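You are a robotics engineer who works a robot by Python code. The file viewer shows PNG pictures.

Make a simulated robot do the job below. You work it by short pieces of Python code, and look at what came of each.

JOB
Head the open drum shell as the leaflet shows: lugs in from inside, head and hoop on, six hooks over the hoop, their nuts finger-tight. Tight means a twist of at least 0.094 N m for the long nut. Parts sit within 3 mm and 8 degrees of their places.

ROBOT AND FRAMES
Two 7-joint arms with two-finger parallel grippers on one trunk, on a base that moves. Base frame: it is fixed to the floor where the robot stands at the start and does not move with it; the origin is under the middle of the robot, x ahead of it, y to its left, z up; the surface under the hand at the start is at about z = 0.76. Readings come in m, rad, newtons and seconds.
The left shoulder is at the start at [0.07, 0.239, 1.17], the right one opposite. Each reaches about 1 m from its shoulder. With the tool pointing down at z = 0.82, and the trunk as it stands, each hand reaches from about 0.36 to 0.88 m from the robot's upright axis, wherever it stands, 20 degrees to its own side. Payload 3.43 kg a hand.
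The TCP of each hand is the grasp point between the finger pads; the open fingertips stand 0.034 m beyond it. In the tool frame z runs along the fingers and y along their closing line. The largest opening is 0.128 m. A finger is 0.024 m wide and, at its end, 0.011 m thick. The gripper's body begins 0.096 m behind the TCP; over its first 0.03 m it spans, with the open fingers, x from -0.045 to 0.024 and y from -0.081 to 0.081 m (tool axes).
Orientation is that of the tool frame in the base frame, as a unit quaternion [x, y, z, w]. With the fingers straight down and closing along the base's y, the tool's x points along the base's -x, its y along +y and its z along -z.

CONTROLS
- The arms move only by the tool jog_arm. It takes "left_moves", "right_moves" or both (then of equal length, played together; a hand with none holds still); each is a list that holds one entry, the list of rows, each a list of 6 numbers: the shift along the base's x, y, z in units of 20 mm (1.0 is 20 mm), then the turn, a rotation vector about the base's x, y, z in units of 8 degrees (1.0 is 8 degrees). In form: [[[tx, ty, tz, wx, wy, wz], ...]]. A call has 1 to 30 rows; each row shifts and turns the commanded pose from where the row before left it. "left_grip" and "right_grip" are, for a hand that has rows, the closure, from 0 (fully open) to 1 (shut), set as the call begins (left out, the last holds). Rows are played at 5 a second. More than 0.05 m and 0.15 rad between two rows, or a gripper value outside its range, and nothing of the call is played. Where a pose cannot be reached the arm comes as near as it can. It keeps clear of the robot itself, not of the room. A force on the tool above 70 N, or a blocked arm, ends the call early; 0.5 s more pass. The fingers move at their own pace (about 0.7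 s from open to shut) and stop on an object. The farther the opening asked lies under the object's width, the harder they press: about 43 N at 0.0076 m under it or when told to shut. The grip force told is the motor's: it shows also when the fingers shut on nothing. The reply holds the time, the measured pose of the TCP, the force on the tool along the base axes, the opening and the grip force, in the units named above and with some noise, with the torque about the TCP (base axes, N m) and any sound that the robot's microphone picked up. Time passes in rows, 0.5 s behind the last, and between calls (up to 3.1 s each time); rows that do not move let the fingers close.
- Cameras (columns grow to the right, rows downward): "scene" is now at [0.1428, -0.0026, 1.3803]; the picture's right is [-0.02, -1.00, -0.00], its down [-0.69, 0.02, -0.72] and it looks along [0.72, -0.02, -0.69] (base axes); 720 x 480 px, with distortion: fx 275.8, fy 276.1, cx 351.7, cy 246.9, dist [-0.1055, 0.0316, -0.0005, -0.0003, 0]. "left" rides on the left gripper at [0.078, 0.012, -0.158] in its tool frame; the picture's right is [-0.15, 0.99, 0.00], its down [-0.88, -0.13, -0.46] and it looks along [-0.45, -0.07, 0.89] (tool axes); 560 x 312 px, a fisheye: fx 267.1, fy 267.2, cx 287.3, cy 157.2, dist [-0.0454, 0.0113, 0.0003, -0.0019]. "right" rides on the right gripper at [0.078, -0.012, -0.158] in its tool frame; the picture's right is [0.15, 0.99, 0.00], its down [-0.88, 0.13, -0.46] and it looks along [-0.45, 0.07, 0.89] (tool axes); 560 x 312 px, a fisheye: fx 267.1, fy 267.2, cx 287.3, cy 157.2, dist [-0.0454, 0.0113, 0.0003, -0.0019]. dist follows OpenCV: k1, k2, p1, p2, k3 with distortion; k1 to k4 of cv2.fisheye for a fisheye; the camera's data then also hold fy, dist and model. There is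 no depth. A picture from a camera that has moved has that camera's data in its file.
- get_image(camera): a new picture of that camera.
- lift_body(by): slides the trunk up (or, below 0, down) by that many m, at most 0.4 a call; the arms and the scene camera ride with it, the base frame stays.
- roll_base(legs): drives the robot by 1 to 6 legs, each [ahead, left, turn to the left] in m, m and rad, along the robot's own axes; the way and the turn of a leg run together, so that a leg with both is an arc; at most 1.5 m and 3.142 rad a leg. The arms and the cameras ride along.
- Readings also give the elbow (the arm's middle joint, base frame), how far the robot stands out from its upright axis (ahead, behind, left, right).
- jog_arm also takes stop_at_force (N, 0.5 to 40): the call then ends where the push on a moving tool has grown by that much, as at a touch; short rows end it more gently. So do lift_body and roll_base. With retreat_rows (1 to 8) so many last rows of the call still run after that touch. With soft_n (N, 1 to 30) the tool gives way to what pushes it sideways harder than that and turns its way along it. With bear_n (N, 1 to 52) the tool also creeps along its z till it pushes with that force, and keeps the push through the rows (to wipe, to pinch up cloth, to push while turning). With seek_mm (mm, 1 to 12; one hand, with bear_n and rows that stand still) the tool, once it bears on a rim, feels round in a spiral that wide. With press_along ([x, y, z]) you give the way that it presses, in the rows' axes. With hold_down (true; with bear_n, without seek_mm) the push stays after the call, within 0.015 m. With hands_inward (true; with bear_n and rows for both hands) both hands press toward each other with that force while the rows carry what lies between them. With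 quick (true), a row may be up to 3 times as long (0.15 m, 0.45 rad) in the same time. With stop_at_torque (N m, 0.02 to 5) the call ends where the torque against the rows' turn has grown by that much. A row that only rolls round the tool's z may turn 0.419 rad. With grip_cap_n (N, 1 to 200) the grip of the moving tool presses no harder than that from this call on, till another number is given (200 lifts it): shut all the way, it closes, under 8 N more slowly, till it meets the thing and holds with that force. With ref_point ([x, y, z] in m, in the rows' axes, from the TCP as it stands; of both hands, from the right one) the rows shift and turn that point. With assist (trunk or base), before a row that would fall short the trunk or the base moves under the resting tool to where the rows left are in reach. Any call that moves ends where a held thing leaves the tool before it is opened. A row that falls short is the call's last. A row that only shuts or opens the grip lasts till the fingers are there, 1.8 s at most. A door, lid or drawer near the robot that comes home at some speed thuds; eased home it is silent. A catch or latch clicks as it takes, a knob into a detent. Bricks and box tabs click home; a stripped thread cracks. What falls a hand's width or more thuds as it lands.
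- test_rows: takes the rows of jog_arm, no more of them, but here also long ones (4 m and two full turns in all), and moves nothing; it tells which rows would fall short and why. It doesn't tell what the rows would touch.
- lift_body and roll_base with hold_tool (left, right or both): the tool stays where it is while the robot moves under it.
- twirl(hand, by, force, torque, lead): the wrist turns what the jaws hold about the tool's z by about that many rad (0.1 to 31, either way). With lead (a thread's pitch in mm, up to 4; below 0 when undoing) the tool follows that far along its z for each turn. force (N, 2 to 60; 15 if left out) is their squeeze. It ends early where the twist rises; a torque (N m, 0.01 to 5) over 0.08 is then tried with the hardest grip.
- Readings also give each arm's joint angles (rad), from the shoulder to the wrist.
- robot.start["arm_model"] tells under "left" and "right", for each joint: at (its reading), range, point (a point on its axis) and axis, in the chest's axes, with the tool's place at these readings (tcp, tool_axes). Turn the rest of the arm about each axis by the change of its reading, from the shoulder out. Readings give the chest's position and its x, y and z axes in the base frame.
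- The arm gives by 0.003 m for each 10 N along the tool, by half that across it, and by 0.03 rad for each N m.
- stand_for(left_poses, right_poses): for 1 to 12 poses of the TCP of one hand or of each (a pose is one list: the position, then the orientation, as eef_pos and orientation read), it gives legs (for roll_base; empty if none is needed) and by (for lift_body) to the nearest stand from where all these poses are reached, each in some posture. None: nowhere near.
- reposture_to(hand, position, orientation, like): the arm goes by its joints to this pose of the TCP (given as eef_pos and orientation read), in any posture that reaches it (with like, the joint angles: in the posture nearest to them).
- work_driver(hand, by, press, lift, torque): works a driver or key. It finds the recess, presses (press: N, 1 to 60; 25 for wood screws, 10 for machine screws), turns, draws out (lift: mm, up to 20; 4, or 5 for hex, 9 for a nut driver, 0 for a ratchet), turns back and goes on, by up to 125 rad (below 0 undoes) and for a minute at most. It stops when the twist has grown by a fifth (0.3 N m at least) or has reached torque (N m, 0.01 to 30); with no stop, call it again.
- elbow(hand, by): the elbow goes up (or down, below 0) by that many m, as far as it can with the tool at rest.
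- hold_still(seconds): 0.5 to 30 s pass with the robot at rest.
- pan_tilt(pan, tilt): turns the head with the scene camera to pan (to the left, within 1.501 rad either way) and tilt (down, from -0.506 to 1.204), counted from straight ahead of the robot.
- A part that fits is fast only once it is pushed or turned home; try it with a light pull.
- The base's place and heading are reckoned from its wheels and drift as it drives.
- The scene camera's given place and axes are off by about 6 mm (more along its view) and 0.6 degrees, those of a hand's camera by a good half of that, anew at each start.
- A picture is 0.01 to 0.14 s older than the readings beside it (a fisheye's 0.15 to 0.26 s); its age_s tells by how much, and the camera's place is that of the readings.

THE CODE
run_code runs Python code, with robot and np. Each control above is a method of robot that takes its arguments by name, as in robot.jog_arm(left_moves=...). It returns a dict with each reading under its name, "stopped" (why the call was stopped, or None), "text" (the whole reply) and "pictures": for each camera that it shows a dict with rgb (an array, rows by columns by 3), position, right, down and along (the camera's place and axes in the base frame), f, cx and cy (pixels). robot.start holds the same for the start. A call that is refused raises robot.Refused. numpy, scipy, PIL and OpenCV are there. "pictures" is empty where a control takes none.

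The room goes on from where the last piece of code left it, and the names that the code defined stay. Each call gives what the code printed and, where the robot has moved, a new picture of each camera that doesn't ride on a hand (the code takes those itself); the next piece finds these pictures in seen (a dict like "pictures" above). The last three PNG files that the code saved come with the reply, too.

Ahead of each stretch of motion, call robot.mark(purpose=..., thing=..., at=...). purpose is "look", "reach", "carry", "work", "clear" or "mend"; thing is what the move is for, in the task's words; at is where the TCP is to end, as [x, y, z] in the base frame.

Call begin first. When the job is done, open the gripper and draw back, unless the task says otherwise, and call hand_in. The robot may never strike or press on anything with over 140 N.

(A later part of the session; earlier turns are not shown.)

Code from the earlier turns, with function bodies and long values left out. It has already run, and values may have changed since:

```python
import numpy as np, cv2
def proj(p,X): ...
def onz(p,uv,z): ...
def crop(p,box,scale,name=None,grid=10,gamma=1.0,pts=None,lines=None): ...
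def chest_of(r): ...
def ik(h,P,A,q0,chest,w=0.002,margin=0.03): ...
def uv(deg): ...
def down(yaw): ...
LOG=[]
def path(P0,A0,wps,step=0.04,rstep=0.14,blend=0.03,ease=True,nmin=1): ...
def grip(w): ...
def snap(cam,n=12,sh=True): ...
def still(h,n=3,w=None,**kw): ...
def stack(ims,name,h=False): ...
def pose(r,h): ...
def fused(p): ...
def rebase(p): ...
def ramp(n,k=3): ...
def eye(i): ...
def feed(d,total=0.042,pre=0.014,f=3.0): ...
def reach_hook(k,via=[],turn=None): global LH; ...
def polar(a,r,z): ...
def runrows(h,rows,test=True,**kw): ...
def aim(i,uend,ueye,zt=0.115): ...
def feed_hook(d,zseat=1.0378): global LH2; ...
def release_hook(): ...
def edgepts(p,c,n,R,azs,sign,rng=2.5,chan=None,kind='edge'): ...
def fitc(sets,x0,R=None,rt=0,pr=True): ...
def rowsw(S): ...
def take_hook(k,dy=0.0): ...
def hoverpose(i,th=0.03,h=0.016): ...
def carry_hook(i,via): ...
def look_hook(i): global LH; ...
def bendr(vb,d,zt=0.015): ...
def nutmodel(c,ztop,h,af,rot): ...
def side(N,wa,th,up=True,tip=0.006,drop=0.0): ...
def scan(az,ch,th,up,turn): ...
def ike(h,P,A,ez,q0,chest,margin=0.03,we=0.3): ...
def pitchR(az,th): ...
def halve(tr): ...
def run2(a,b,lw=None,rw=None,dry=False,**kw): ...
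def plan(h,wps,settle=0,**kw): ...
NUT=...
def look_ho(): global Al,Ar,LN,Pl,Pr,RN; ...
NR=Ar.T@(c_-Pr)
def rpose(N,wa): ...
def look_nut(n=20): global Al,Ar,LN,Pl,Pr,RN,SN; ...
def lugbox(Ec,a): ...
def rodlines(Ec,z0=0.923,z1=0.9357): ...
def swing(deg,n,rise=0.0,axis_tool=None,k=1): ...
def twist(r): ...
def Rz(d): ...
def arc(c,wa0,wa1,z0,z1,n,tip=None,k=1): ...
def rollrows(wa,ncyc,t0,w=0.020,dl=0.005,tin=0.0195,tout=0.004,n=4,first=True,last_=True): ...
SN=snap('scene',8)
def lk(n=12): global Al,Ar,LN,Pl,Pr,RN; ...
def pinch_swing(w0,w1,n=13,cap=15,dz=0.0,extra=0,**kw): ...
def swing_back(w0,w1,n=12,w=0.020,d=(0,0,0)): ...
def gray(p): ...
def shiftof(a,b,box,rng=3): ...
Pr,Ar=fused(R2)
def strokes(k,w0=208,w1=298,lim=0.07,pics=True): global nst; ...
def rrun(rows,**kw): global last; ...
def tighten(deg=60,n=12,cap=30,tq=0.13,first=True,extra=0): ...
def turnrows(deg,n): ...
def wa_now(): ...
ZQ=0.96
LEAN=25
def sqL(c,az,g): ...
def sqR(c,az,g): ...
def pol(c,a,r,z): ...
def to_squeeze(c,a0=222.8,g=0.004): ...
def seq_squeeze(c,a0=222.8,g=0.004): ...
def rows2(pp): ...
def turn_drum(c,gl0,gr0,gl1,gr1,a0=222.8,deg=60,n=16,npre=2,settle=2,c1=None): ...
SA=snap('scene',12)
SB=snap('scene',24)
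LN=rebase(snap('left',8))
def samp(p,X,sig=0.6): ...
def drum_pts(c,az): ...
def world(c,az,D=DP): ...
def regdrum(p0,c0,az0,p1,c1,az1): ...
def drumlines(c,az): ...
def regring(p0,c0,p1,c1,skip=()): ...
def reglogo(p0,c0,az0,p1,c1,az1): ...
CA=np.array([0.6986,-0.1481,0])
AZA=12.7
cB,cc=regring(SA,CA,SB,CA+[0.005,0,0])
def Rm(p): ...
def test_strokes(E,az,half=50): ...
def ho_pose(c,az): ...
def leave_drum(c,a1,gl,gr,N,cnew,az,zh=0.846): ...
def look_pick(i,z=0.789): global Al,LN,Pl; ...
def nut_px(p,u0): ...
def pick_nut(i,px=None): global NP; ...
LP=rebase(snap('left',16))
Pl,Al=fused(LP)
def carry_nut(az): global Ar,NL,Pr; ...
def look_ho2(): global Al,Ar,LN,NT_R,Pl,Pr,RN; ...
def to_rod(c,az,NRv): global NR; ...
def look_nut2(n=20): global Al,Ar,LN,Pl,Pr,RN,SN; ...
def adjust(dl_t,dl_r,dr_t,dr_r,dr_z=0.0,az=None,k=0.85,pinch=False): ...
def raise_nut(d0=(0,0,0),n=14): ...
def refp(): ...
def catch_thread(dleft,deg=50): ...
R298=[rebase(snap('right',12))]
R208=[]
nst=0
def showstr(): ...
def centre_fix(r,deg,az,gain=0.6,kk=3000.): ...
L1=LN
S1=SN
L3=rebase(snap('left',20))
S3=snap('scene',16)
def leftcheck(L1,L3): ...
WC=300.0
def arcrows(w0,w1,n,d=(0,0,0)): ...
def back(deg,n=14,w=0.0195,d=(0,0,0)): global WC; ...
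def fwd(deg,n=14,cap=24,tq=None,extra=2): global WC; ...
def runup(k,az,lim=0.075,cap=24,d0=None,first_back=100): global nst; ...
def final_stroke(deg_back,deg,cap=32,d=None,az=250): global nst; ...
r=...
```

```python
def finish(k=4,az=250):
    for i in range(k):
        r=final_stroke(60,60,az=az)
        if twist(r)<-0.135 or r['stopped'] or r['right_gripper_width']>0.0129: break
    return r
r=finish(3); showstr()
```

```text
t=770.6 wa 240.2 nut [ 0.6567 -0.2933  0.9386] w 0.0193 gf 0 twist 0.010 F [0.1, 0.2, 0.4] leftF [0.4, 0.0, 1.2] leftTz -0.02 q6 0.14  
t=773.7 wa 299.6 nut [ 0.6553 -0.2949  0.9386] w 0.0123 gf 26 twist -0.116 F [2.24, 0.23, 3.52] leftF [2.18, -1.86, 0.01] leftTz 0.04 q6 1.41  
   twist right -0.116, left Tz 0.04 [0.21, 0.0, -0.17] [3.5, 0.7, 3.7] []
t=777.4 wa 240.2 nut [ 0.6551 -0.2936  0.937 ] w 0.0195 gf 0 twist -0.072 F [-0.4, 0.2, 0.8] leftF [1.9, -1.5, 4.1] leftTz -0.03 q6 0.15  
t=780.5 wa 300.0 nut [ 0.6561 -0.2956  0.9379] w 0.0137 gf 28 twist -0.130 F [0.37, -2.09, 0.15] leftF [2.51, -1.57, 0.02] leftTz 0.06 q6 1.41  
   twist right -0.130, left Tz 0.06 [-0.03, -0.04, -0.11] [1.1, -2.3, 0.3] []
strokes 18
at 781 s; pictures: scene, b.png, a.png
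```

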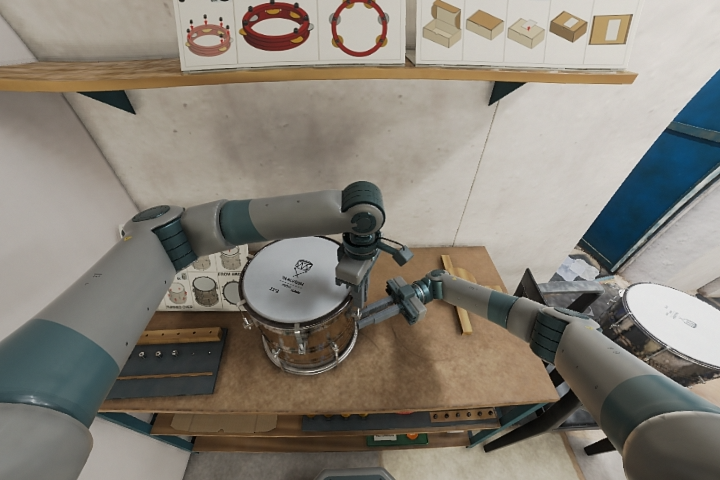

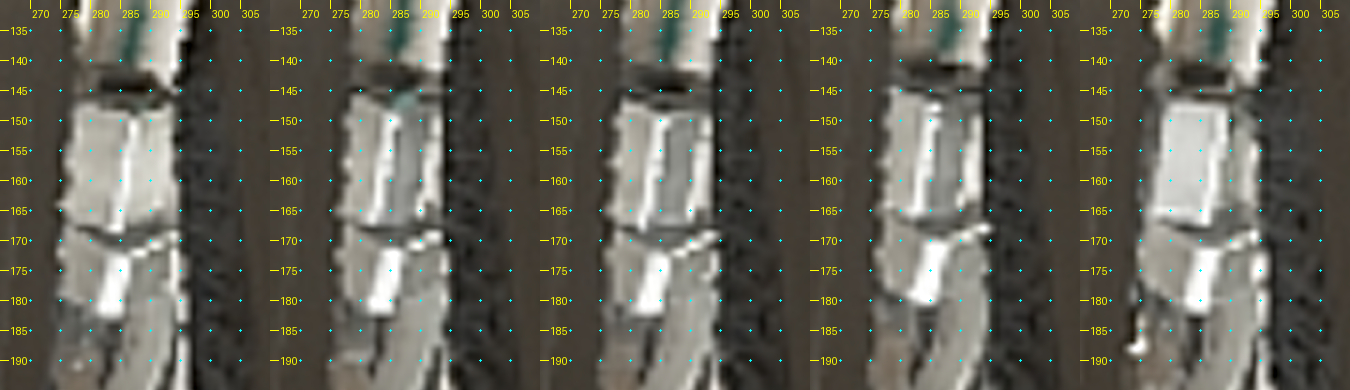

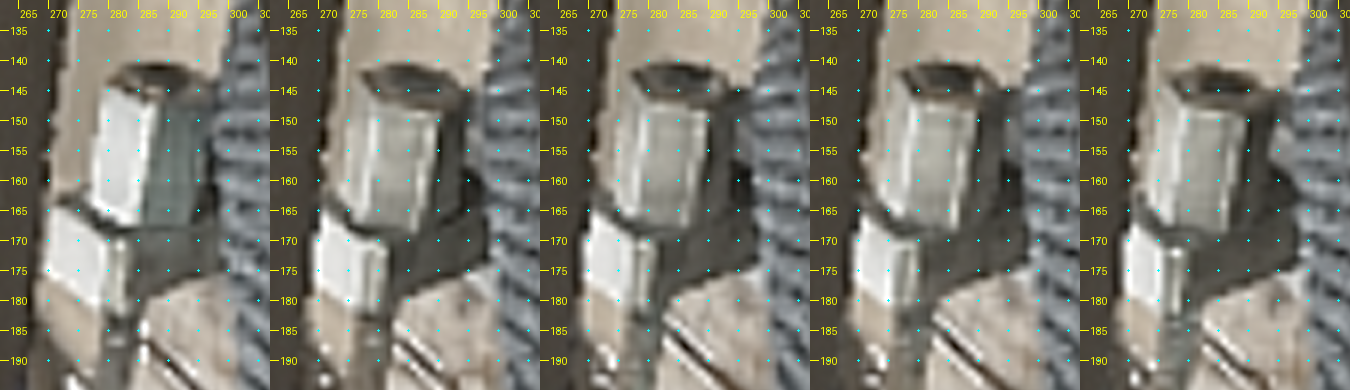

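```python
RQ=np.sqrt(0.134**2-0.025**2)
def sqL(c,az,g):
    A=pitchR(az,90+LEAN); return np.r_[c[:2],ZQ]+(RQ+g)*uv(az)-0.034*A[:,2]-0.012*A[:,0],A
def sqR(c,az,g):
    A=pitchR(az+180,0); return np.r_[c[:2],ZQ]+(RQ+g+0.034)*uv(az),A
def seq_squeeze(c,a0,g=0.004,dry=False):
    Pl0,Al0=pose(last,'left'); Pr0,Ar0=pose(last,'right')
    PL,AL=sqL(c,a0-180,g); PR,AR_=sqR(c,a0,g)
    up=PL-AL[:,2]*(1.092-PL[2])/np.cos(np.radians(LEAN))
    L1_=np.r_[Pl0[:2],1.088]; R1_=Pr0-0.042*Ar0[:,2]
    a1=[[0.]*6]+rows2(path(Pl0,Al0,[(L1_,Al0)],step=0.025,nmin=3,ease=False)); b1=[[0.]*6]+rows2(path(Pr0,Ar0,[(R1_,Ar0)],step=0.025,nmin=3,ease=False))
    a=rows2(path(L1_,Al0,[(up,AL)]))+rows2(path(up,AL,[(PL,AL)],step=0.025))
    b=rows2(path(R1_,Ar0,[(pol(c,a0+30,0.235,0.94),pitchR(a0+35+180,0)),(pol(c,a0,0.21,ZQ),AR_),(PR,AR_)],blend=0.02,nmin=len(a)))
    if dry: return run2(a1+a,b1+b,dry=True)
    robot.mark(purpose='clear',thing='long nut',at=[float(v) for v in R1_])
    r=run2(a1,b1,lw=0.05,rw=0.021)
    if r['stopped']: return r
    robot.mark(purpose='reach',thing='drum shell',at=[float(v) for v in PR])
    return run2(a+[[0.]*6],b+[[0.]*6],lw=0.05,rw=0.05)
S3=snap('scene',16); c_,cc=regring(SB,cB,S3,cB,skip=[(225,330)]); print(c_,cc)
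CQ=c_+[0.0005,0,0]; A0Q=220.0
seq_squeeze(CQ,A0Q,dry=True)
ch=chest_of(last); q,e_=ik('left',*sqL(CQ,A0Q-180,0.004),np.array([1.3,0.39,-1.32,0.8,1.67,-1.7,1.04]),ch)[:2]; print(np.round(q,2),e_)
```

```text
[ 0.7077 -0.1448  0.    ] 0.9633963554954283
21 left hand would fall short: row 15 (row 15: the arm is stretched; short by 0.011 m and 0.017 rad; another posture of the arm reaches the last pose; with assist the robot looks for a place from which the rows are in reach)
[ 1.33  0.31 -1.34  0.63  1.65 -1.74  0.92] 0.00010977951439168453
at 781 s; pictures: scene
```

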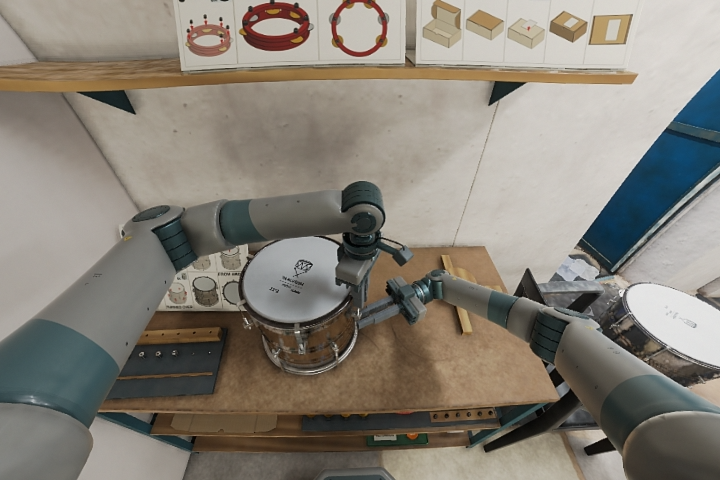

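```python
def left_down(c,a0,g):
    PL,AL=sqL(c,a0-180,g); AU=pitchR(a0-180,90+12); up=pol(c,a0-180,0.190,1.092)
    return up,AU,path(up,AU,[(PL,AL)],step=0.025)
def hoop_clear(c,pp):
    out=[]
    for P,A in pp:
        pts=np.array([P+A@[0.012,0.025,s] for s in np.linspace(-0.096,0.034,60)]); rr=np.hypot(*(pts-c)[:,:2].T)
        out.append(np.min(np.hypot(np.maximum(rr-0.1495,0),np.maximum(np.abs(pts[:,2]-1.021)-0.008,0))))
    return np.round(out,4)
def seq_squeeze(c,a0,g=0.004,dry=False):
    Pl0,Al0=pose(last,'left'); Pr0,Ar0=pose(last,'right')
    PR,AR_=sqR(c,a0,g); up,AU,dn=left_down(c,a0,g)
    L1_=np.r_[Pl0[:2],1.088]; R1_=Pr0-0.042*Ar0[:,2]
    a1=[[0.]*6]+rows2(path(Pl0,Al0,[(L1_,Al0)],step=0.025,nmin=3,ease=False)); b1=[[0.]*6]+rows2(path(Pr0,Ar0,[(R1_,Ar0)],step=0.025,nmin=3,ease=False))
    a=rows2(path(L1_,Al0,[(up,AU)]))+rows2(dn)
    b=rows2(path(R1_,Ar0,[(pol(c,a0+30,0.235,0.94),pitchR(a0+35+180,0)),(pol(c,a0,0.21,ZQ),AR_),(PR,AR_)],blend=0.02,nmin=len(a)))
    if dry: print(hoop_clear(c,dn)); return robot.test_rows(left_moves=[a1+a],right_moves=[b1+b])['text']
    robot.mark(purpose='clear',thing='long nut',at=[float(v) for v in R1_])
    r=run2(a1,b1,lw=0.05,rw=0.021)
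    if r['stopped']: return r
    robot.mark(purpose='reach',thing='drum shell',at=[float(v) for v in PR])
    return run2(a+[[0.]*6],b+[[0.]*6],lw=0.05,rw=0.05)
A0Q=221.5
t=seq_squeeze(CQ,A0Q,dry=True); print(t)
if t.strip()=='every row is in reach':
    r=seq_squeeze(CQ,A0Q)
    print(pose(r,'left')[0]-sqL(CQ,A0Q-180,0.004)[0],pose(r,'right')[0]-sqR(CQ,A0Q,0.004)[0])
    LN=rebase(snap('left',8)); RN=rebase(snap('right',16)); SA2=snap('scene',16)
    stack([crop(LN,(140,40,440,200),3,grid=50,gamma=0.8),crop(RN,(140,50,440,220),3,grid=50,gamma=0.8)],'a.png')
    crop(RN,(160,55,235,200),6,name='b.png',grid=10,gamma=0.7)
```

```text
[0.0399 0.0287 0.0125 0.0063 0.0071 0.0098 0.0116]
every row is in reach
t=782.2 stop=None
 left P=[ 0.6494 -0.298   1.0897] z=[ 0.002  0.001 -1.   ] x=[-0.368 -0.93  -0.002] F=[0.8, -0.5, 0.2] T=[0.01, 0.02, 0.01] w=0.0494 gf=0.0 q=[1.407, 0.234, -1.398, 1.857, 1.449, -1.744, 2.69] elb=[0.5845, 0.0331, 1.2722]
 right P=[ 0.6907 -0.3525  0.9136] z=[-0.502  0.865 -0.003] x=[ 0.006 -0.    -1.   ] F=[-0.8, 0.5, 1.0] T=[-0.03, -0.01, -0.01] w=0.0212 gf=0.1 q=[0.848, 0.482, -1.328, 0.935, -0.442, 1.515, 1.105] elb=[0.543, -0.6931, 1.0833]
t=786.9 stop=None
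 left P=[ 0.8287 -0.0372  0.9859] z=[-0.321 -0.279 -0.905] x=[-0.683 -0.594  0.425] F=[-0.3, 0.3, -0.4] T=[0.0, -0.01, 0.01] w=0.0494 gf=0.2 q=[1.316, 0.332, -1.318, 0.679, 1.646, -1.744, 0.962] elb=[0.5682, 0.071, 1.2401]
 right P=[ 0.5808 -0.2547  0.9599] z=[0.75  0.662 0.002] x=[-0.002  0.005 -1.   ] F=[0.0, -0.5, 0.1] T=[-0.02, 0.0, 0.01] w=0.0499 gf=0.0 q=[-0.197, 0.29, -0.691, 2.119, -0.483, -0.243, 0.565] elb=[0.1789, -0.6645, 0.9226]
[-0.0001  0.001   0.0001] [-0.0004  0.0025 -0.0001]
at 787 s; pictures: scene, a.png, b.png
```

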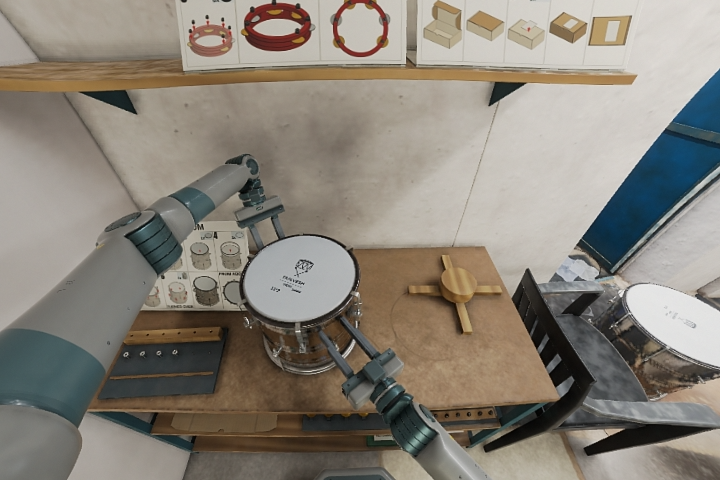

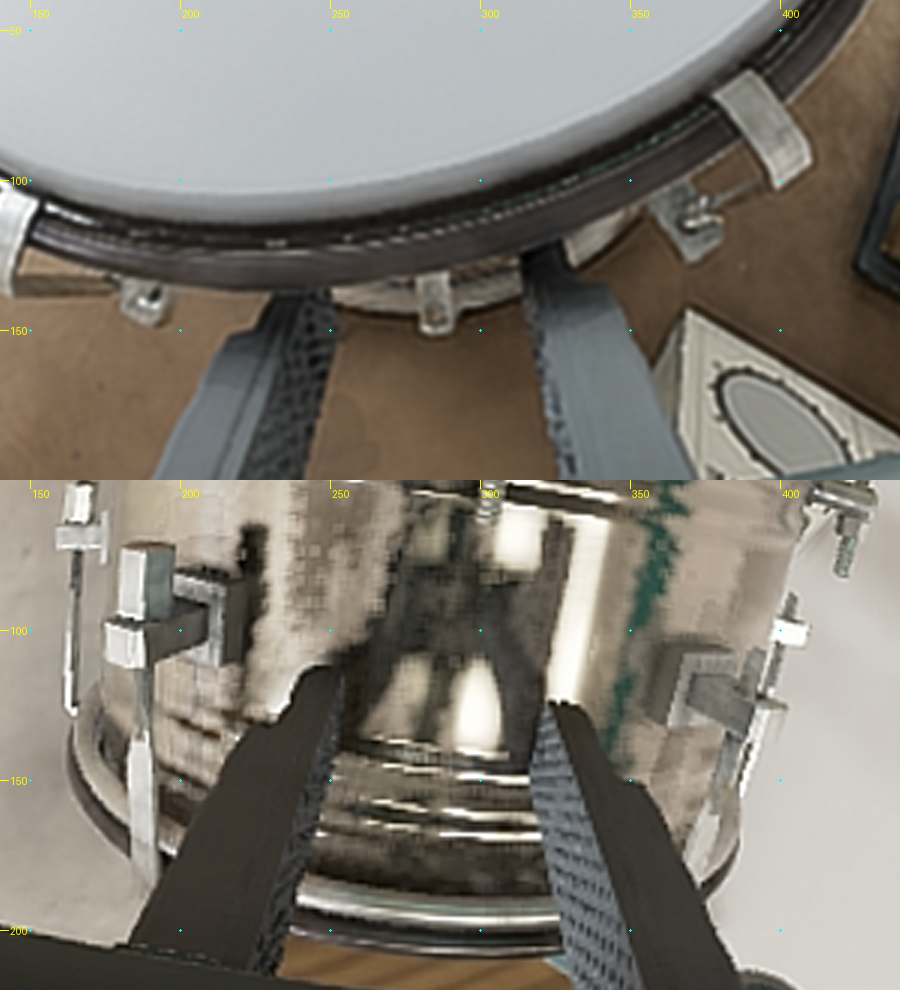

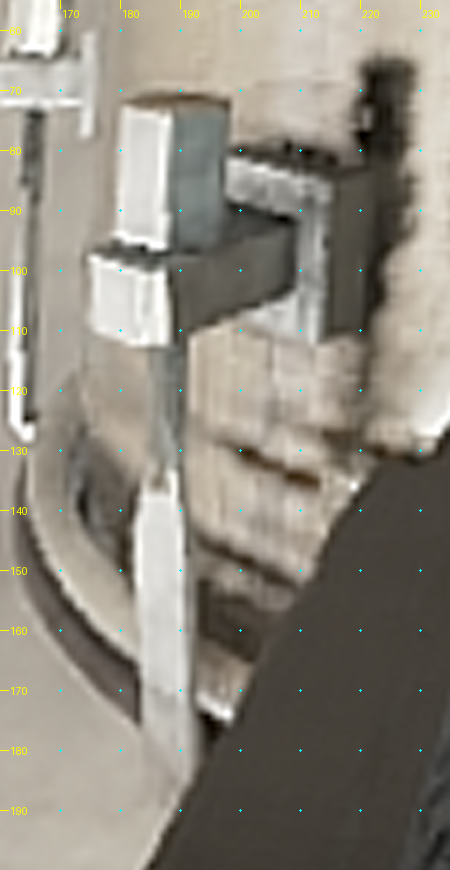

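```python
C1=np.array([0.697,-0.1485,0]); DEG=64
robot.mark(purpose='work',thing='drum shell',at=[float(v) for v in sqR(C1,A0Q+DEG,0)[0]])
r=turn_drum(CQ,0.0046,0.0026,-0.007,-0.008,a0=A0Q,deg=DEG,n=16,npre=4,c1=C1)
SB2=snap('scene',24); RN=rebase(snap('right',16)); LN=rebase(snap('left',8))
def measure_drum(S,cg,azg):
    c,cc=regring(SA,CA,S,cg); cl_,az,c2=reglogo(SA,CA,AZA,S,c,azg+2); print('drum',c,round(cc,3),'logo',cl_,'az %.1f'%az,round(c2,3)); return c,az
cB2,azB2=measure_drum(SB2,C1,68.2+DEG-2)
stack([crop(RN,(160,55,235,200),6,grid=10,gamma=0.7,lines=drumlines(cB2,azB2)),crop(RN,(340,80,415,225),6,grid=10,gamma=0.7,lines=drumlines(cB2,azB2))],'a.png',h=True)
crop(SB2,(220,215,390,390),5,name='b.png',grid=20,gamma=0.8,lines=drumlines(cB2,azB2))
```

```text
t=791.5 stop=None
 left P=[0.6597 0.0079 0.9873] z=[ 0.119 -0.38  -0.917] x=[ 0.268 -0.877  0.398] F=[0.1, 21.6, -1.1] T=[0.6, 0.01, 0.71] w=0.0506 gf=3.7 q=[1.014, 1.038, -1.189, 1.916, 1.497, -1.213, 2.55] elb=[0.3529, 0.2937, 1.2212]
 right P=[ 0.7412 -0.3089  0.9575] z=[-0.25   0.968 -0.001] x=[ 0.004  0.001 -1.   ] F=[-0.7, -22.1, 1.5] T=[0.11, -0.01, -0.4] w=0.0492 gf=0.0 q=[0.925, 0.546, -1.44, 1.127, -0.215, 1.133, 1.1] elb=[0.5523, -0.718, 1.1099]
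mid [ 0.7004 -0.1505  0.9724] half 0.1642 squeeze L 20.7 R 21.0 sum [-0.6 -0.5  0.4] {'left_mean force': [-0.71, 22.43, 0.12], 'right_mean force': [0.88, -23.43, 1.6]}
drum [ 0.7089 -0.143   0.    ] 0.978 logo [ 0.7082 -0.1446  0.    ] az 128.0 0.942
at 792 s; pictures: scene, a.png, b.png
```

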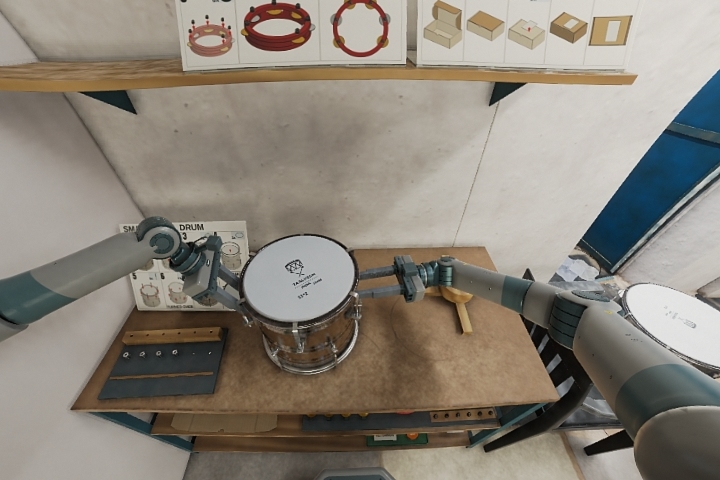

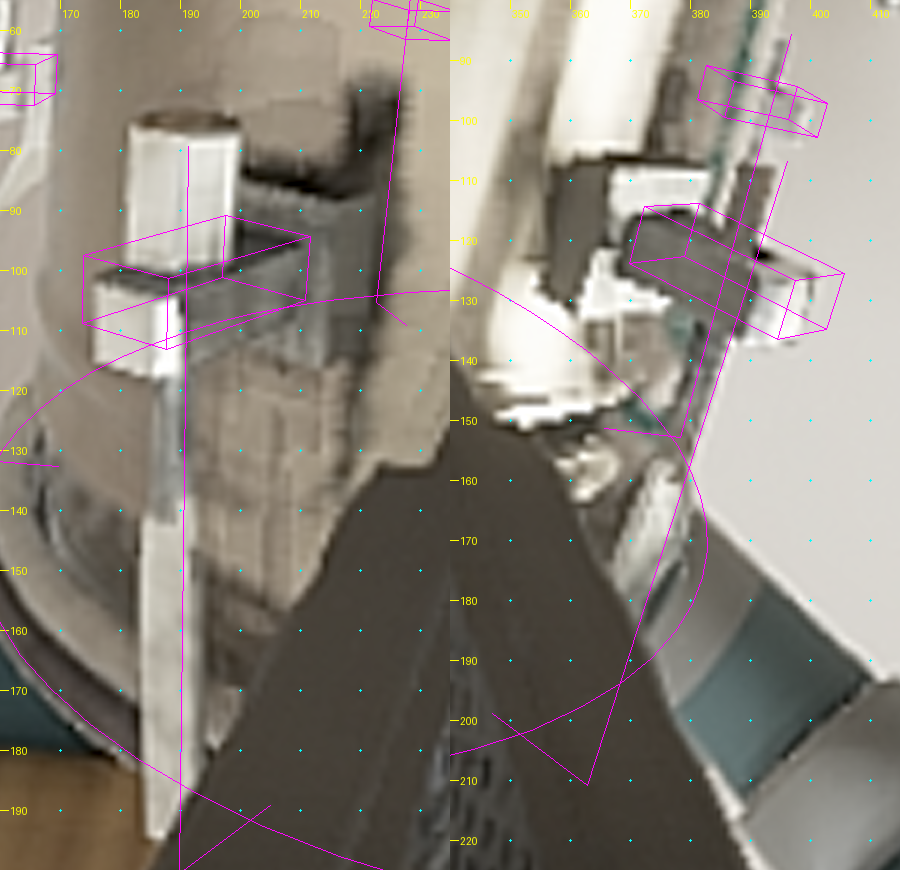

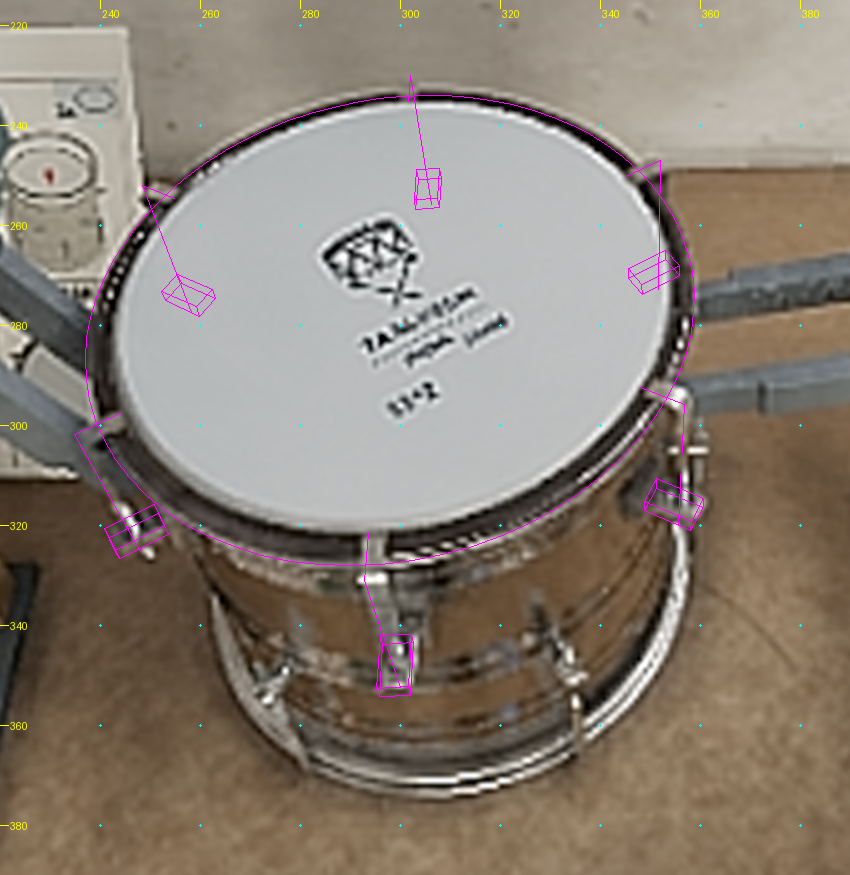

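```python
CD=cB2.copy(); WA=250.0; AZL=248.0
def look_pick(i,z=0.789):
    global LN,Pl,Al
    LN=rebase(snap('left',16)); Pl,Al=fused(LN); print('left',Pl)
    N=np.r_[NUT[i][:2],z]; u=nut_px(LN,proj(LN,N)[0]); N=np.array(onz(LN,u,z)).ravel(); print(u,N)
    stack([crop(LN,(u[0]-30,u[1]-30,u[0]+30,u[1]+30),8,grid=5,gamma=0.8,lines=nutmodel(N,z,0.0165,0.013,9)),crop(LN,(180,40,380,240),2.4,grid=50,gamma=0.8)],'b.png',h=True)
r=leave_drum(C1,A0Q+DEG,-0.007,-0.008,NUT[2]+[0.0009,0.0009,0],CD,WA)
print(pose(r,'right')[0]-ho_pose(CD,WA)[0]); look_pick(2)
S3=snap('scene',16); print(measure_drum(S3,CD,128))
```

```text
t=794.3 stop=None
 left P=[0.5777 0.2407 0.8464] z=[-0.007 -0.005 -1.   ] x=[ 0.151 -0.989  0.004] F=[-0.2, 0.4, -0.8] T=[-0.03, 0.0, 0.01] w=0.0296 gf=0.0 q=[0.869, 1.206, -1.342, 1.648, 1.288, -1.166, 2.091] elb=[0.282, 0.3249, 1.2246]
 right P=[ 0.6253 -0.3678  0.9104] z=[ 0.342  0.94  -0.003] x=[-0.002 -0.003 -1.   ] F=[-0.3, 0.4, -0.7] T=[0.02, 0.06, 0.02] w=0.0303 gf=0.0 q=[0.271, 0.824, -1.035, 1.801, 0.009, 0.389, 0.621] elb=[0.3515, -0.8406, 1.0405]
[-0.0012  0.0017 -0.0005]
left [0.5778 0.2409 0.8459]
[280.7328 123.9412] [0.5787 0.2409 0.789 ]
drum [ 0.707  -0.1436  0.    ] 0.98 logo [ 0.7062 -0.1452  0.    ] az 128.1 0.944
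(array([ 0.707 , -0.1436,  0.    ]), np.float64(128.1422830268475))
at 794 s; pictures: scene, b.png
```

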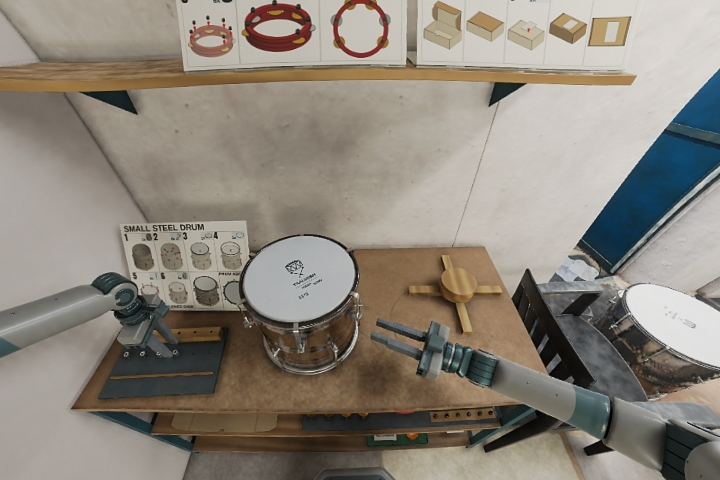

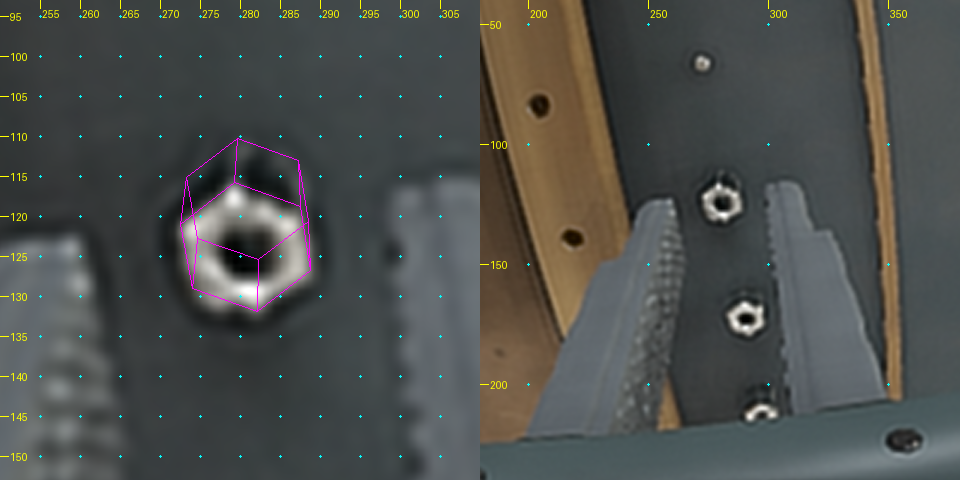

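```python
CD=np.array([0.7075,-0.1435,0])
def fetch(i):
    global Pl,Al,LP
    r=pick_nut(i)
    assert not r['stopped'] and np.linalg.norm(r['left_ft_force'])<3
    r=still('left',2,w=0.0,grip_cap_n=28)
    LP=rebase(snap('left',12)); Pl,Al=fused(LP); print(Pl)
    crop(LP,(245,110,320,185),6,name='a.png',grid=5,gamma=0.8,lines=nutmodel(NP,0.789,0.0165,0.013,9))
    assert 0.0115<r['left_gripper_width']<0.0135 and np.linalg.norm(r['left_ft_force'])<4
    r=carry_nut(WA); look_ho2(); return r
r=fetch(2)
```

```text
px [280.7328 123.9412] nut [0.5787 0.2409 0.789 ]
move [ 0.0009 -0.0001 -0.0319]
t=795.7 stop=None
 left P=[0.5774 0.2412 0.815 ] z=[-0.007 -0.005 -1.   ] x=[ 0.151 -0.989  0.004] F=[0.1, 0.0, 0.4] T=[0.01, -0.01, 0.01] w=0.0296 gf=0.0 q=[0.829, 1.169, -1.351, 1.59, 1.267, -1.117, 2.08] elb=[0.2849, 0.3182, 1.2052]
t=796.8 stop=None
 left P=[0.5771 0.2412 0.8145] z=[-0.008 -0.006 -1.   ] x=[ 0.151 -0.989  0.005] F=[-0.2, 0.0, 1.0] T=[-0.02, -0.01, 0.0] w=0.0121 gf=23.2 q=[0.827, 1.169, -1.349, 1.588, 1.271, -1.117, 2.077] elb=[0.285, 0.3165, 1.2071]
[0.5773 0.2413 0.8145]
nut top in left tool [ 0.0005 -0.0015  0.0255]
t=805.8 stop=None
 left P=[ 0.6357 -0.3444  0.9592] z=[ 0.006 -0.001 -1.   ] x=[-0.339 -0.941 -0.001] F=[-0.2, -0.6, 0.0] T=[0.01, 0.03, -0.01] w=0.0121 gf=23.1 q=[1.218, 0.143, -1.527, 1.756, 1.216, -1.623, 2.721] elb=[0.5731, -0.0075, 1.1891]
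target [ 0.6342 -0.3431  0.9586]
nut top in right tool [-0.0229 -0.0037  0.0261] finger gap 0.0023803928699654975
at 806 s; pictures: scene, a.png, b.png
```

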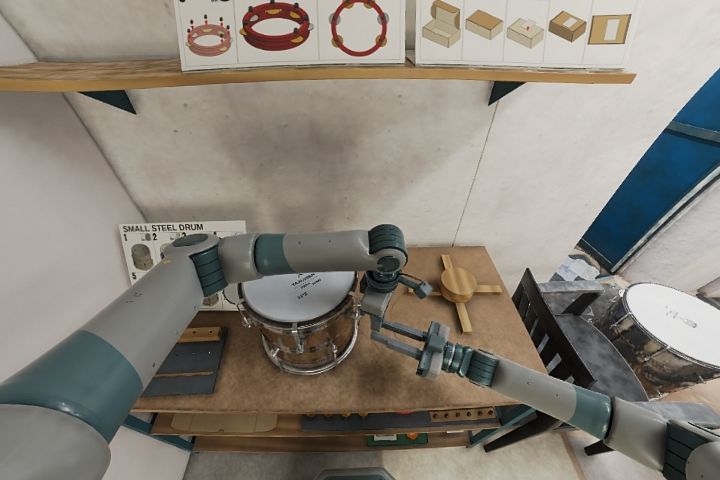

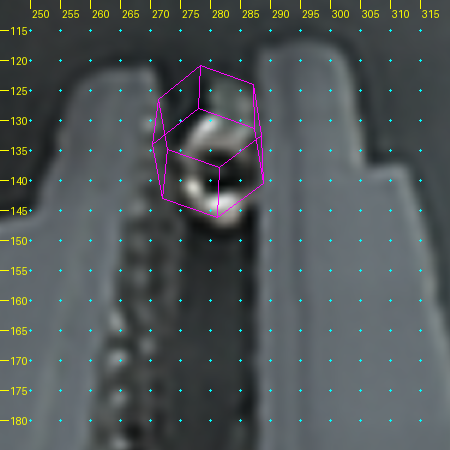

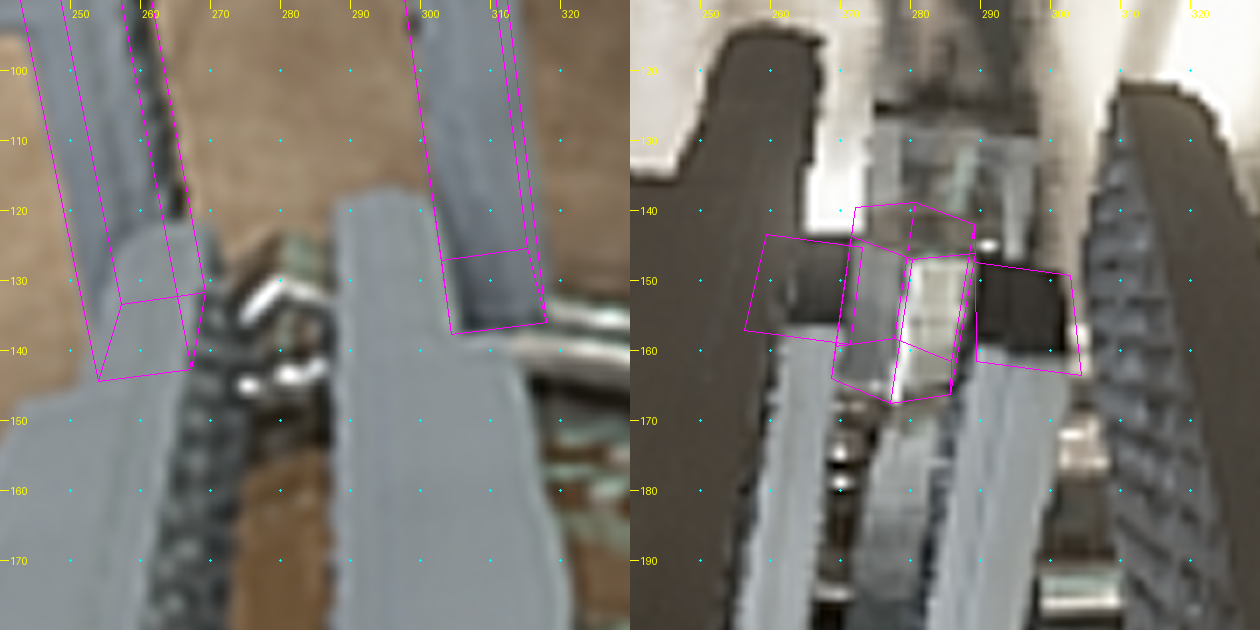

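```python
def take_over(dy=None,dz=None,dx=None):
    global NT_R
    dy=NT_R[1] if dy is None else dy
    gap=(Pl+0.034*Al[:,2])[2]-(Pr+Ar@[-0.012,0,0.025])[2]
    dx=-(gap-0.0015) if dx is None else dx; dz=NT_R[2]-0.0262 if dz is None else dz
    d=Ar@np.array([dx,dy,dz]); print('shift',d)
    robot.mark(purpose='carry',thing='long nut',at=[float(v) for v in Pr+d])
    if np.linalg.norm(d)>0.0015: r=rrun(rowsw([d*0.45,d*0.45]))
    r=rrun([[0.]*6]*2,right_grip=1.0,grip_cap_n=30)
    look_ho2(); return r
r=take_over()
```

```text
shift [ 0.0034 -0.0013  0.0009]
t=807.1 wa 250.0 nut [ 0.637  -0.3462  0.934 ] w 0.0303 gf 0 twist 0.009 F [-0.9, -0.2, 0.2] leftF [0.1, 0.8, 0.2] leftTz 0.00 q6 0.39  
t=808.7 wa 250.1 nut [ 0.6359 -0.3444  0.9338] w 0.0121 gf 23 twist -0.011 F [0.04, 0.25, 0.06] leftF [0.01, 0.1, 0.02] leftTz 0.00 q6 0.39  
nut top in right tool [-0.023  -0.0007  0.026 ] finger gap 0.002494415263877725
at 809 s; pictures: scene, b.png
```

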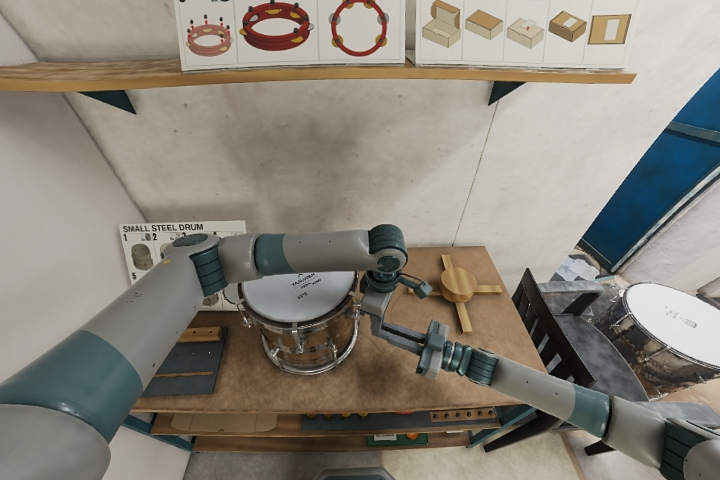

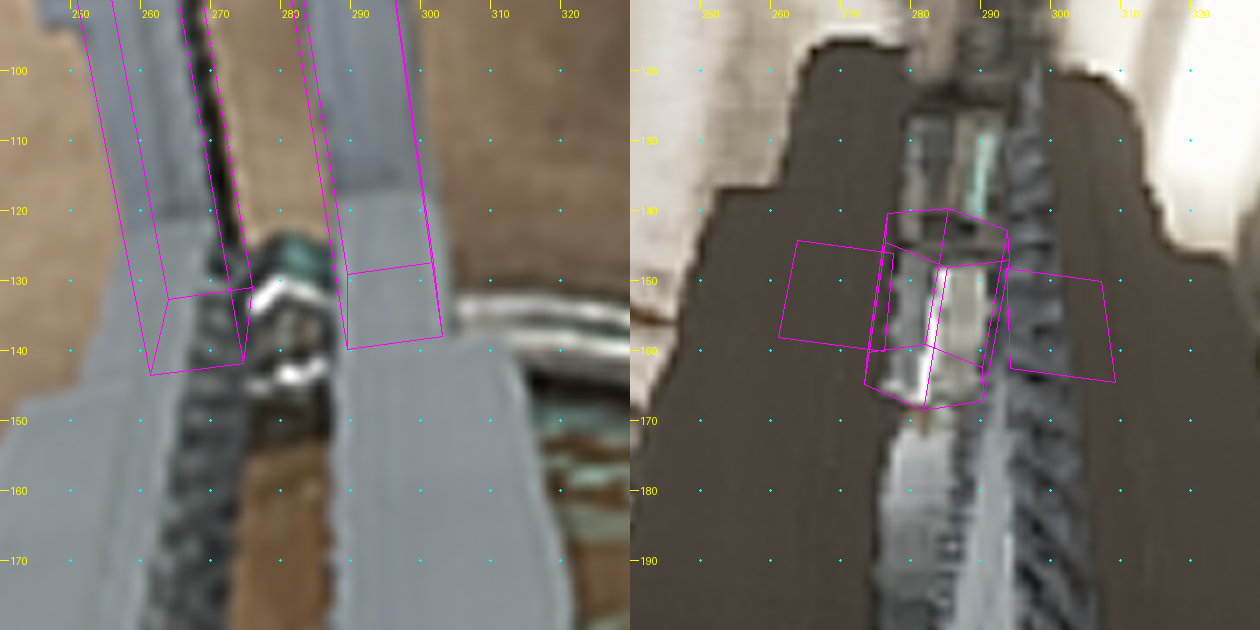

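```python
def to_rod(c,az,NRv,wa=250.0):
    global NR
    NR=np.array(NRv)
    E=pol(c,az+2.2,0.1562,0.9165); PH=pol(c,az+1.6,0.1648,1.0380); AH=down(wa-180)
    robot.mark(purpose='carry',thing='long nut',at=[float(v) for v in rpose(E,wa)[0]])
    a=[[0.]*6]+rows2(path(Pl,Al,[(np.r_[Pl[:2],PH[2]],AH),(PH,AH)],blend=0.02,step=0.02))+[[0.]*6]*2
    PE,AE=rpose(E,wa)
    b=[[0.]*6]*3+rows2(path(Pr,Ar,[(np.r_[Pr[:2],PE[2]]+0.01*Ar[:,2],AE),(PE,AE)],blend=0.008,step=0.015))+[[0.]*6]*2
    print('aim',E,PH)
    return run2(a,b,lw=0.03)
r=to_rod(CD,248.1,[-0.0222,0.0,0.0262]); look_nut2()
```

```text
aim [ 0.6548 -0.2906  0.9165] [ 0.6503 -0.2981  1.038 ]
t=811.3 stop=None
 left P=[ 0.6511 -0.2977  1.0366] z=[-0.003  0.    -1.   ] x=[-0.345 -0.938  0.   ] F=[0.0, 0.4, -0.1] T=[0.0, 0.01, 0.0] w=0.0303 gf=0.0 q=[1.309, 0.237, -1.415, 1.836, 1.347, -1.721, 2.679] elb=[0.5791, 0.0301, 1.2283]
 right P=[ 0.6468 -0.3155  0.8942] z=[ 0.346  0.938 -0.001] x=[ 0.001 -0.001 -1.   ] F=[0.1, 0.1, 0.4] T=[0.01, 0.0, 0.0] w=0.0121 gf=24.0 q=[0.332, 0.698, -1.075, 1.721, -0.016, 0.335, 0.621] elb=[0.3782, -0.7953, 1.0144]
nut top [ 0.6561 -0.2904  0.9163] r 0.1557 az 250.73 left [ 0.6509 -0.2975  1.0365]
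at 811 s; pictures: scene, b.png
```

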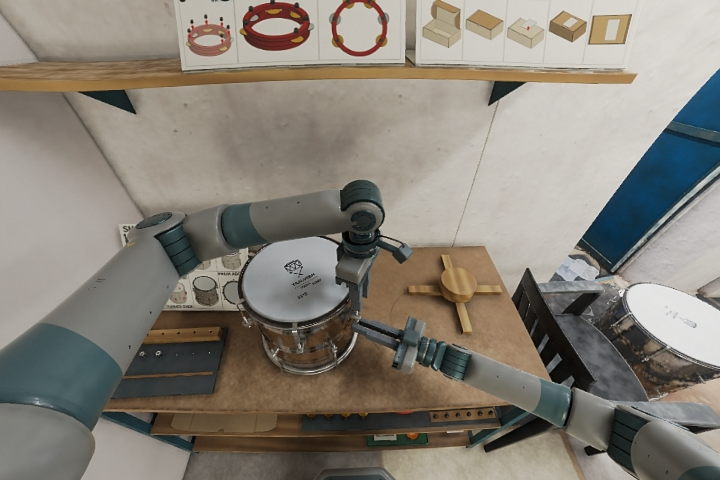

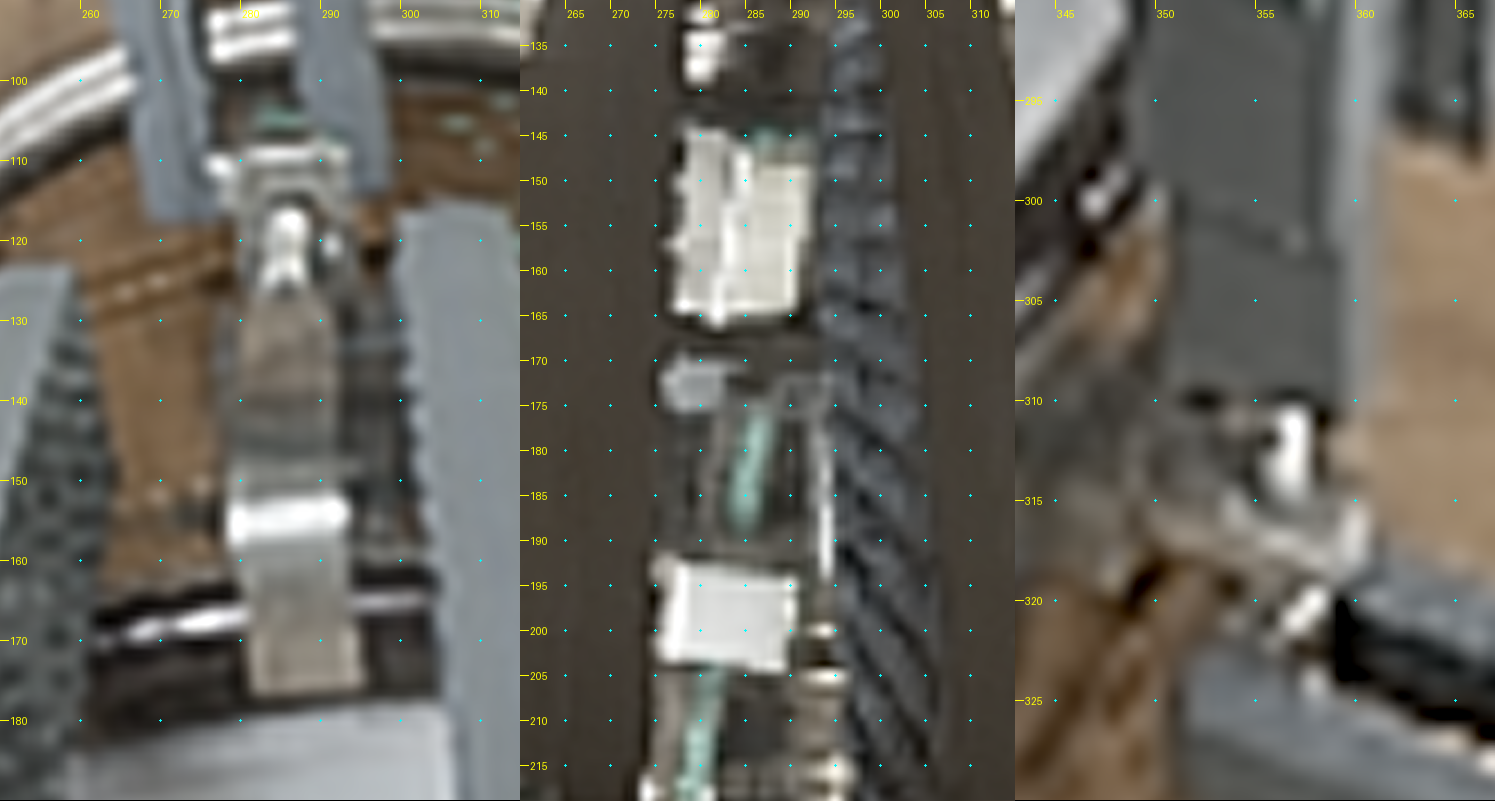

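```python
r=adjust(-0.0036,0.0003,-0.0031,0.0,pinch=True,k=0.9); look_nut2()
```

```text
t=813.8 stop=None
 left P=[ 0.6493 -0.2966  1.0376] z=[-0.002  0.003 -1.   ] x=[-0.343 -0.939 -0.002] F=[-0.3, 0.5, 2.8] T=[0.07, -0.06, -0.03] w=0.0092 gf=18.6 q=[1.309, 0.237, -1.417, 1.841, 1.349, -1.726, 2.684] elb=[0.5773, 0.0321, 1.2314]
nut top [ 0.6527 -0.2891  0.9158] r 0.1556 az 249.38 left [ 0.6486 -0.2965  1.0376]
at 814 s; pictures: scene, b.png
```

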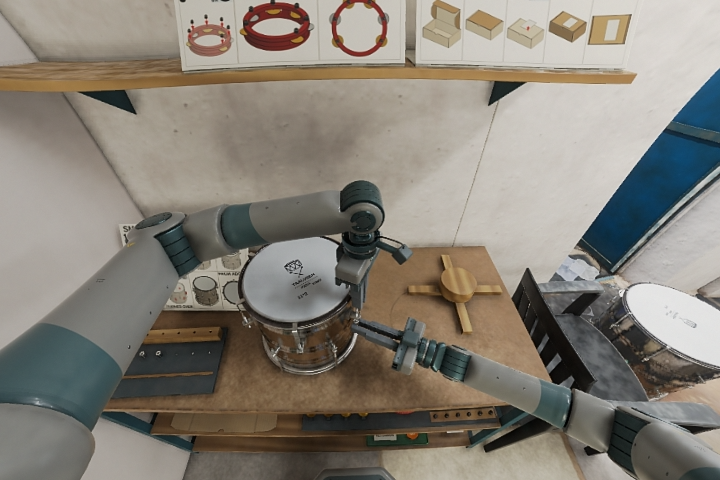

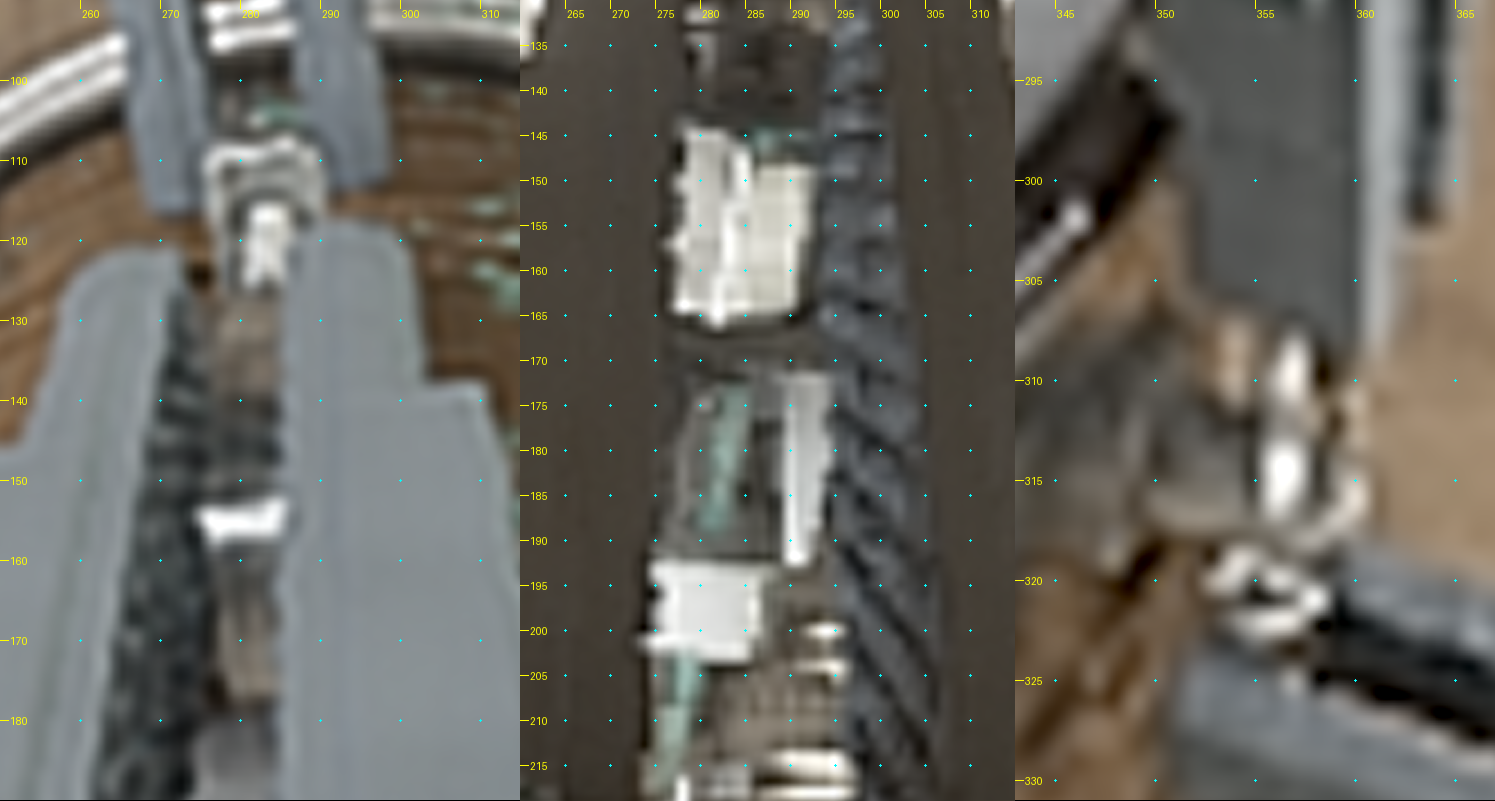

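```python
NR=np.array([-0.0212,0,0.0262])
def mount(d0):
    global WC,R298,R208,nst
    r=raise_nut(d0,n=15); P,A=pose(r,'right'); zt=(P+A@NR)[2]
    look_nut2(8); import shutil; shutil.copy('b.png','a.png')
    if not(r['stopped'] and 0.931<zt<0.9365): print('unexpected',zt); return r
    WC=250.0
    robot.mark(purpose='work',thing='long nut',at=[float(v) for v in rpose(P+A@NR,300)[0]])
    r=rrun(rowsw([[0,0,0.0008]])+arcrows(250,300,8)+[[0.]*6]*2); WC=300.0; f0=r['right_mean force'][2]
    r=rrun(rowsw([[0,0,-0.0016],[0,0,-0.0016]])+[[0.]*6]*3); print('pull',r['right_mean force'][2],'before',f0)
    R298=[rebase(snap('right',12))]; R208=[]; nst=0; lk(); return r
r=mount(0.0005*uv(250)-0.0007*uv(340))
```

```text
t=817.5 wa 249.7 nut [ 0.6504 -0.2897  0.9342] w 0.0121 gf 24 twist 0.068 F [0.4, 0.2, 0.0] leftF [0.6, -0.2, -0.1] leftTz -0.02 q6 0.29 stopped in row 16 (right hand): the force on the tool changed by as much as was asked; the commanded pose now lies on the row's line, as far along as the tool got {'stopped in row 16 (right hand)': "the force on the tool changed by as much as was asked; the commanded pose now lies on the row's line, as far along as the tool got"}
nut top [ 0.6509 -0.2896  0.9341] r 0.1567 az 248.81 left [ 0.6486 -0.296   1.038 ]
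t=819.8 wa 300.0 nut [ 0.6518 -0.2911  0.9341] w 0.0121 gf 24 twist -0.019 F [-1.47, -1.2, -2.01] leftF [1.69, 0.15, 1.8] leftTz 0.00 q6 1.35  
t=820.9 wa 300.2 nut [ 0.6509 -0.2896  0.9332] w 0.0121 gf 24 twist -0.030 F [-0.61, -0.48, 3.91] leftF [1.43, 0.48, 0.03] leftTz -0.01 q6 1.35  
pull 3.91 before -2.01
at 821 s; pictures: scene, a.png, b.png
```

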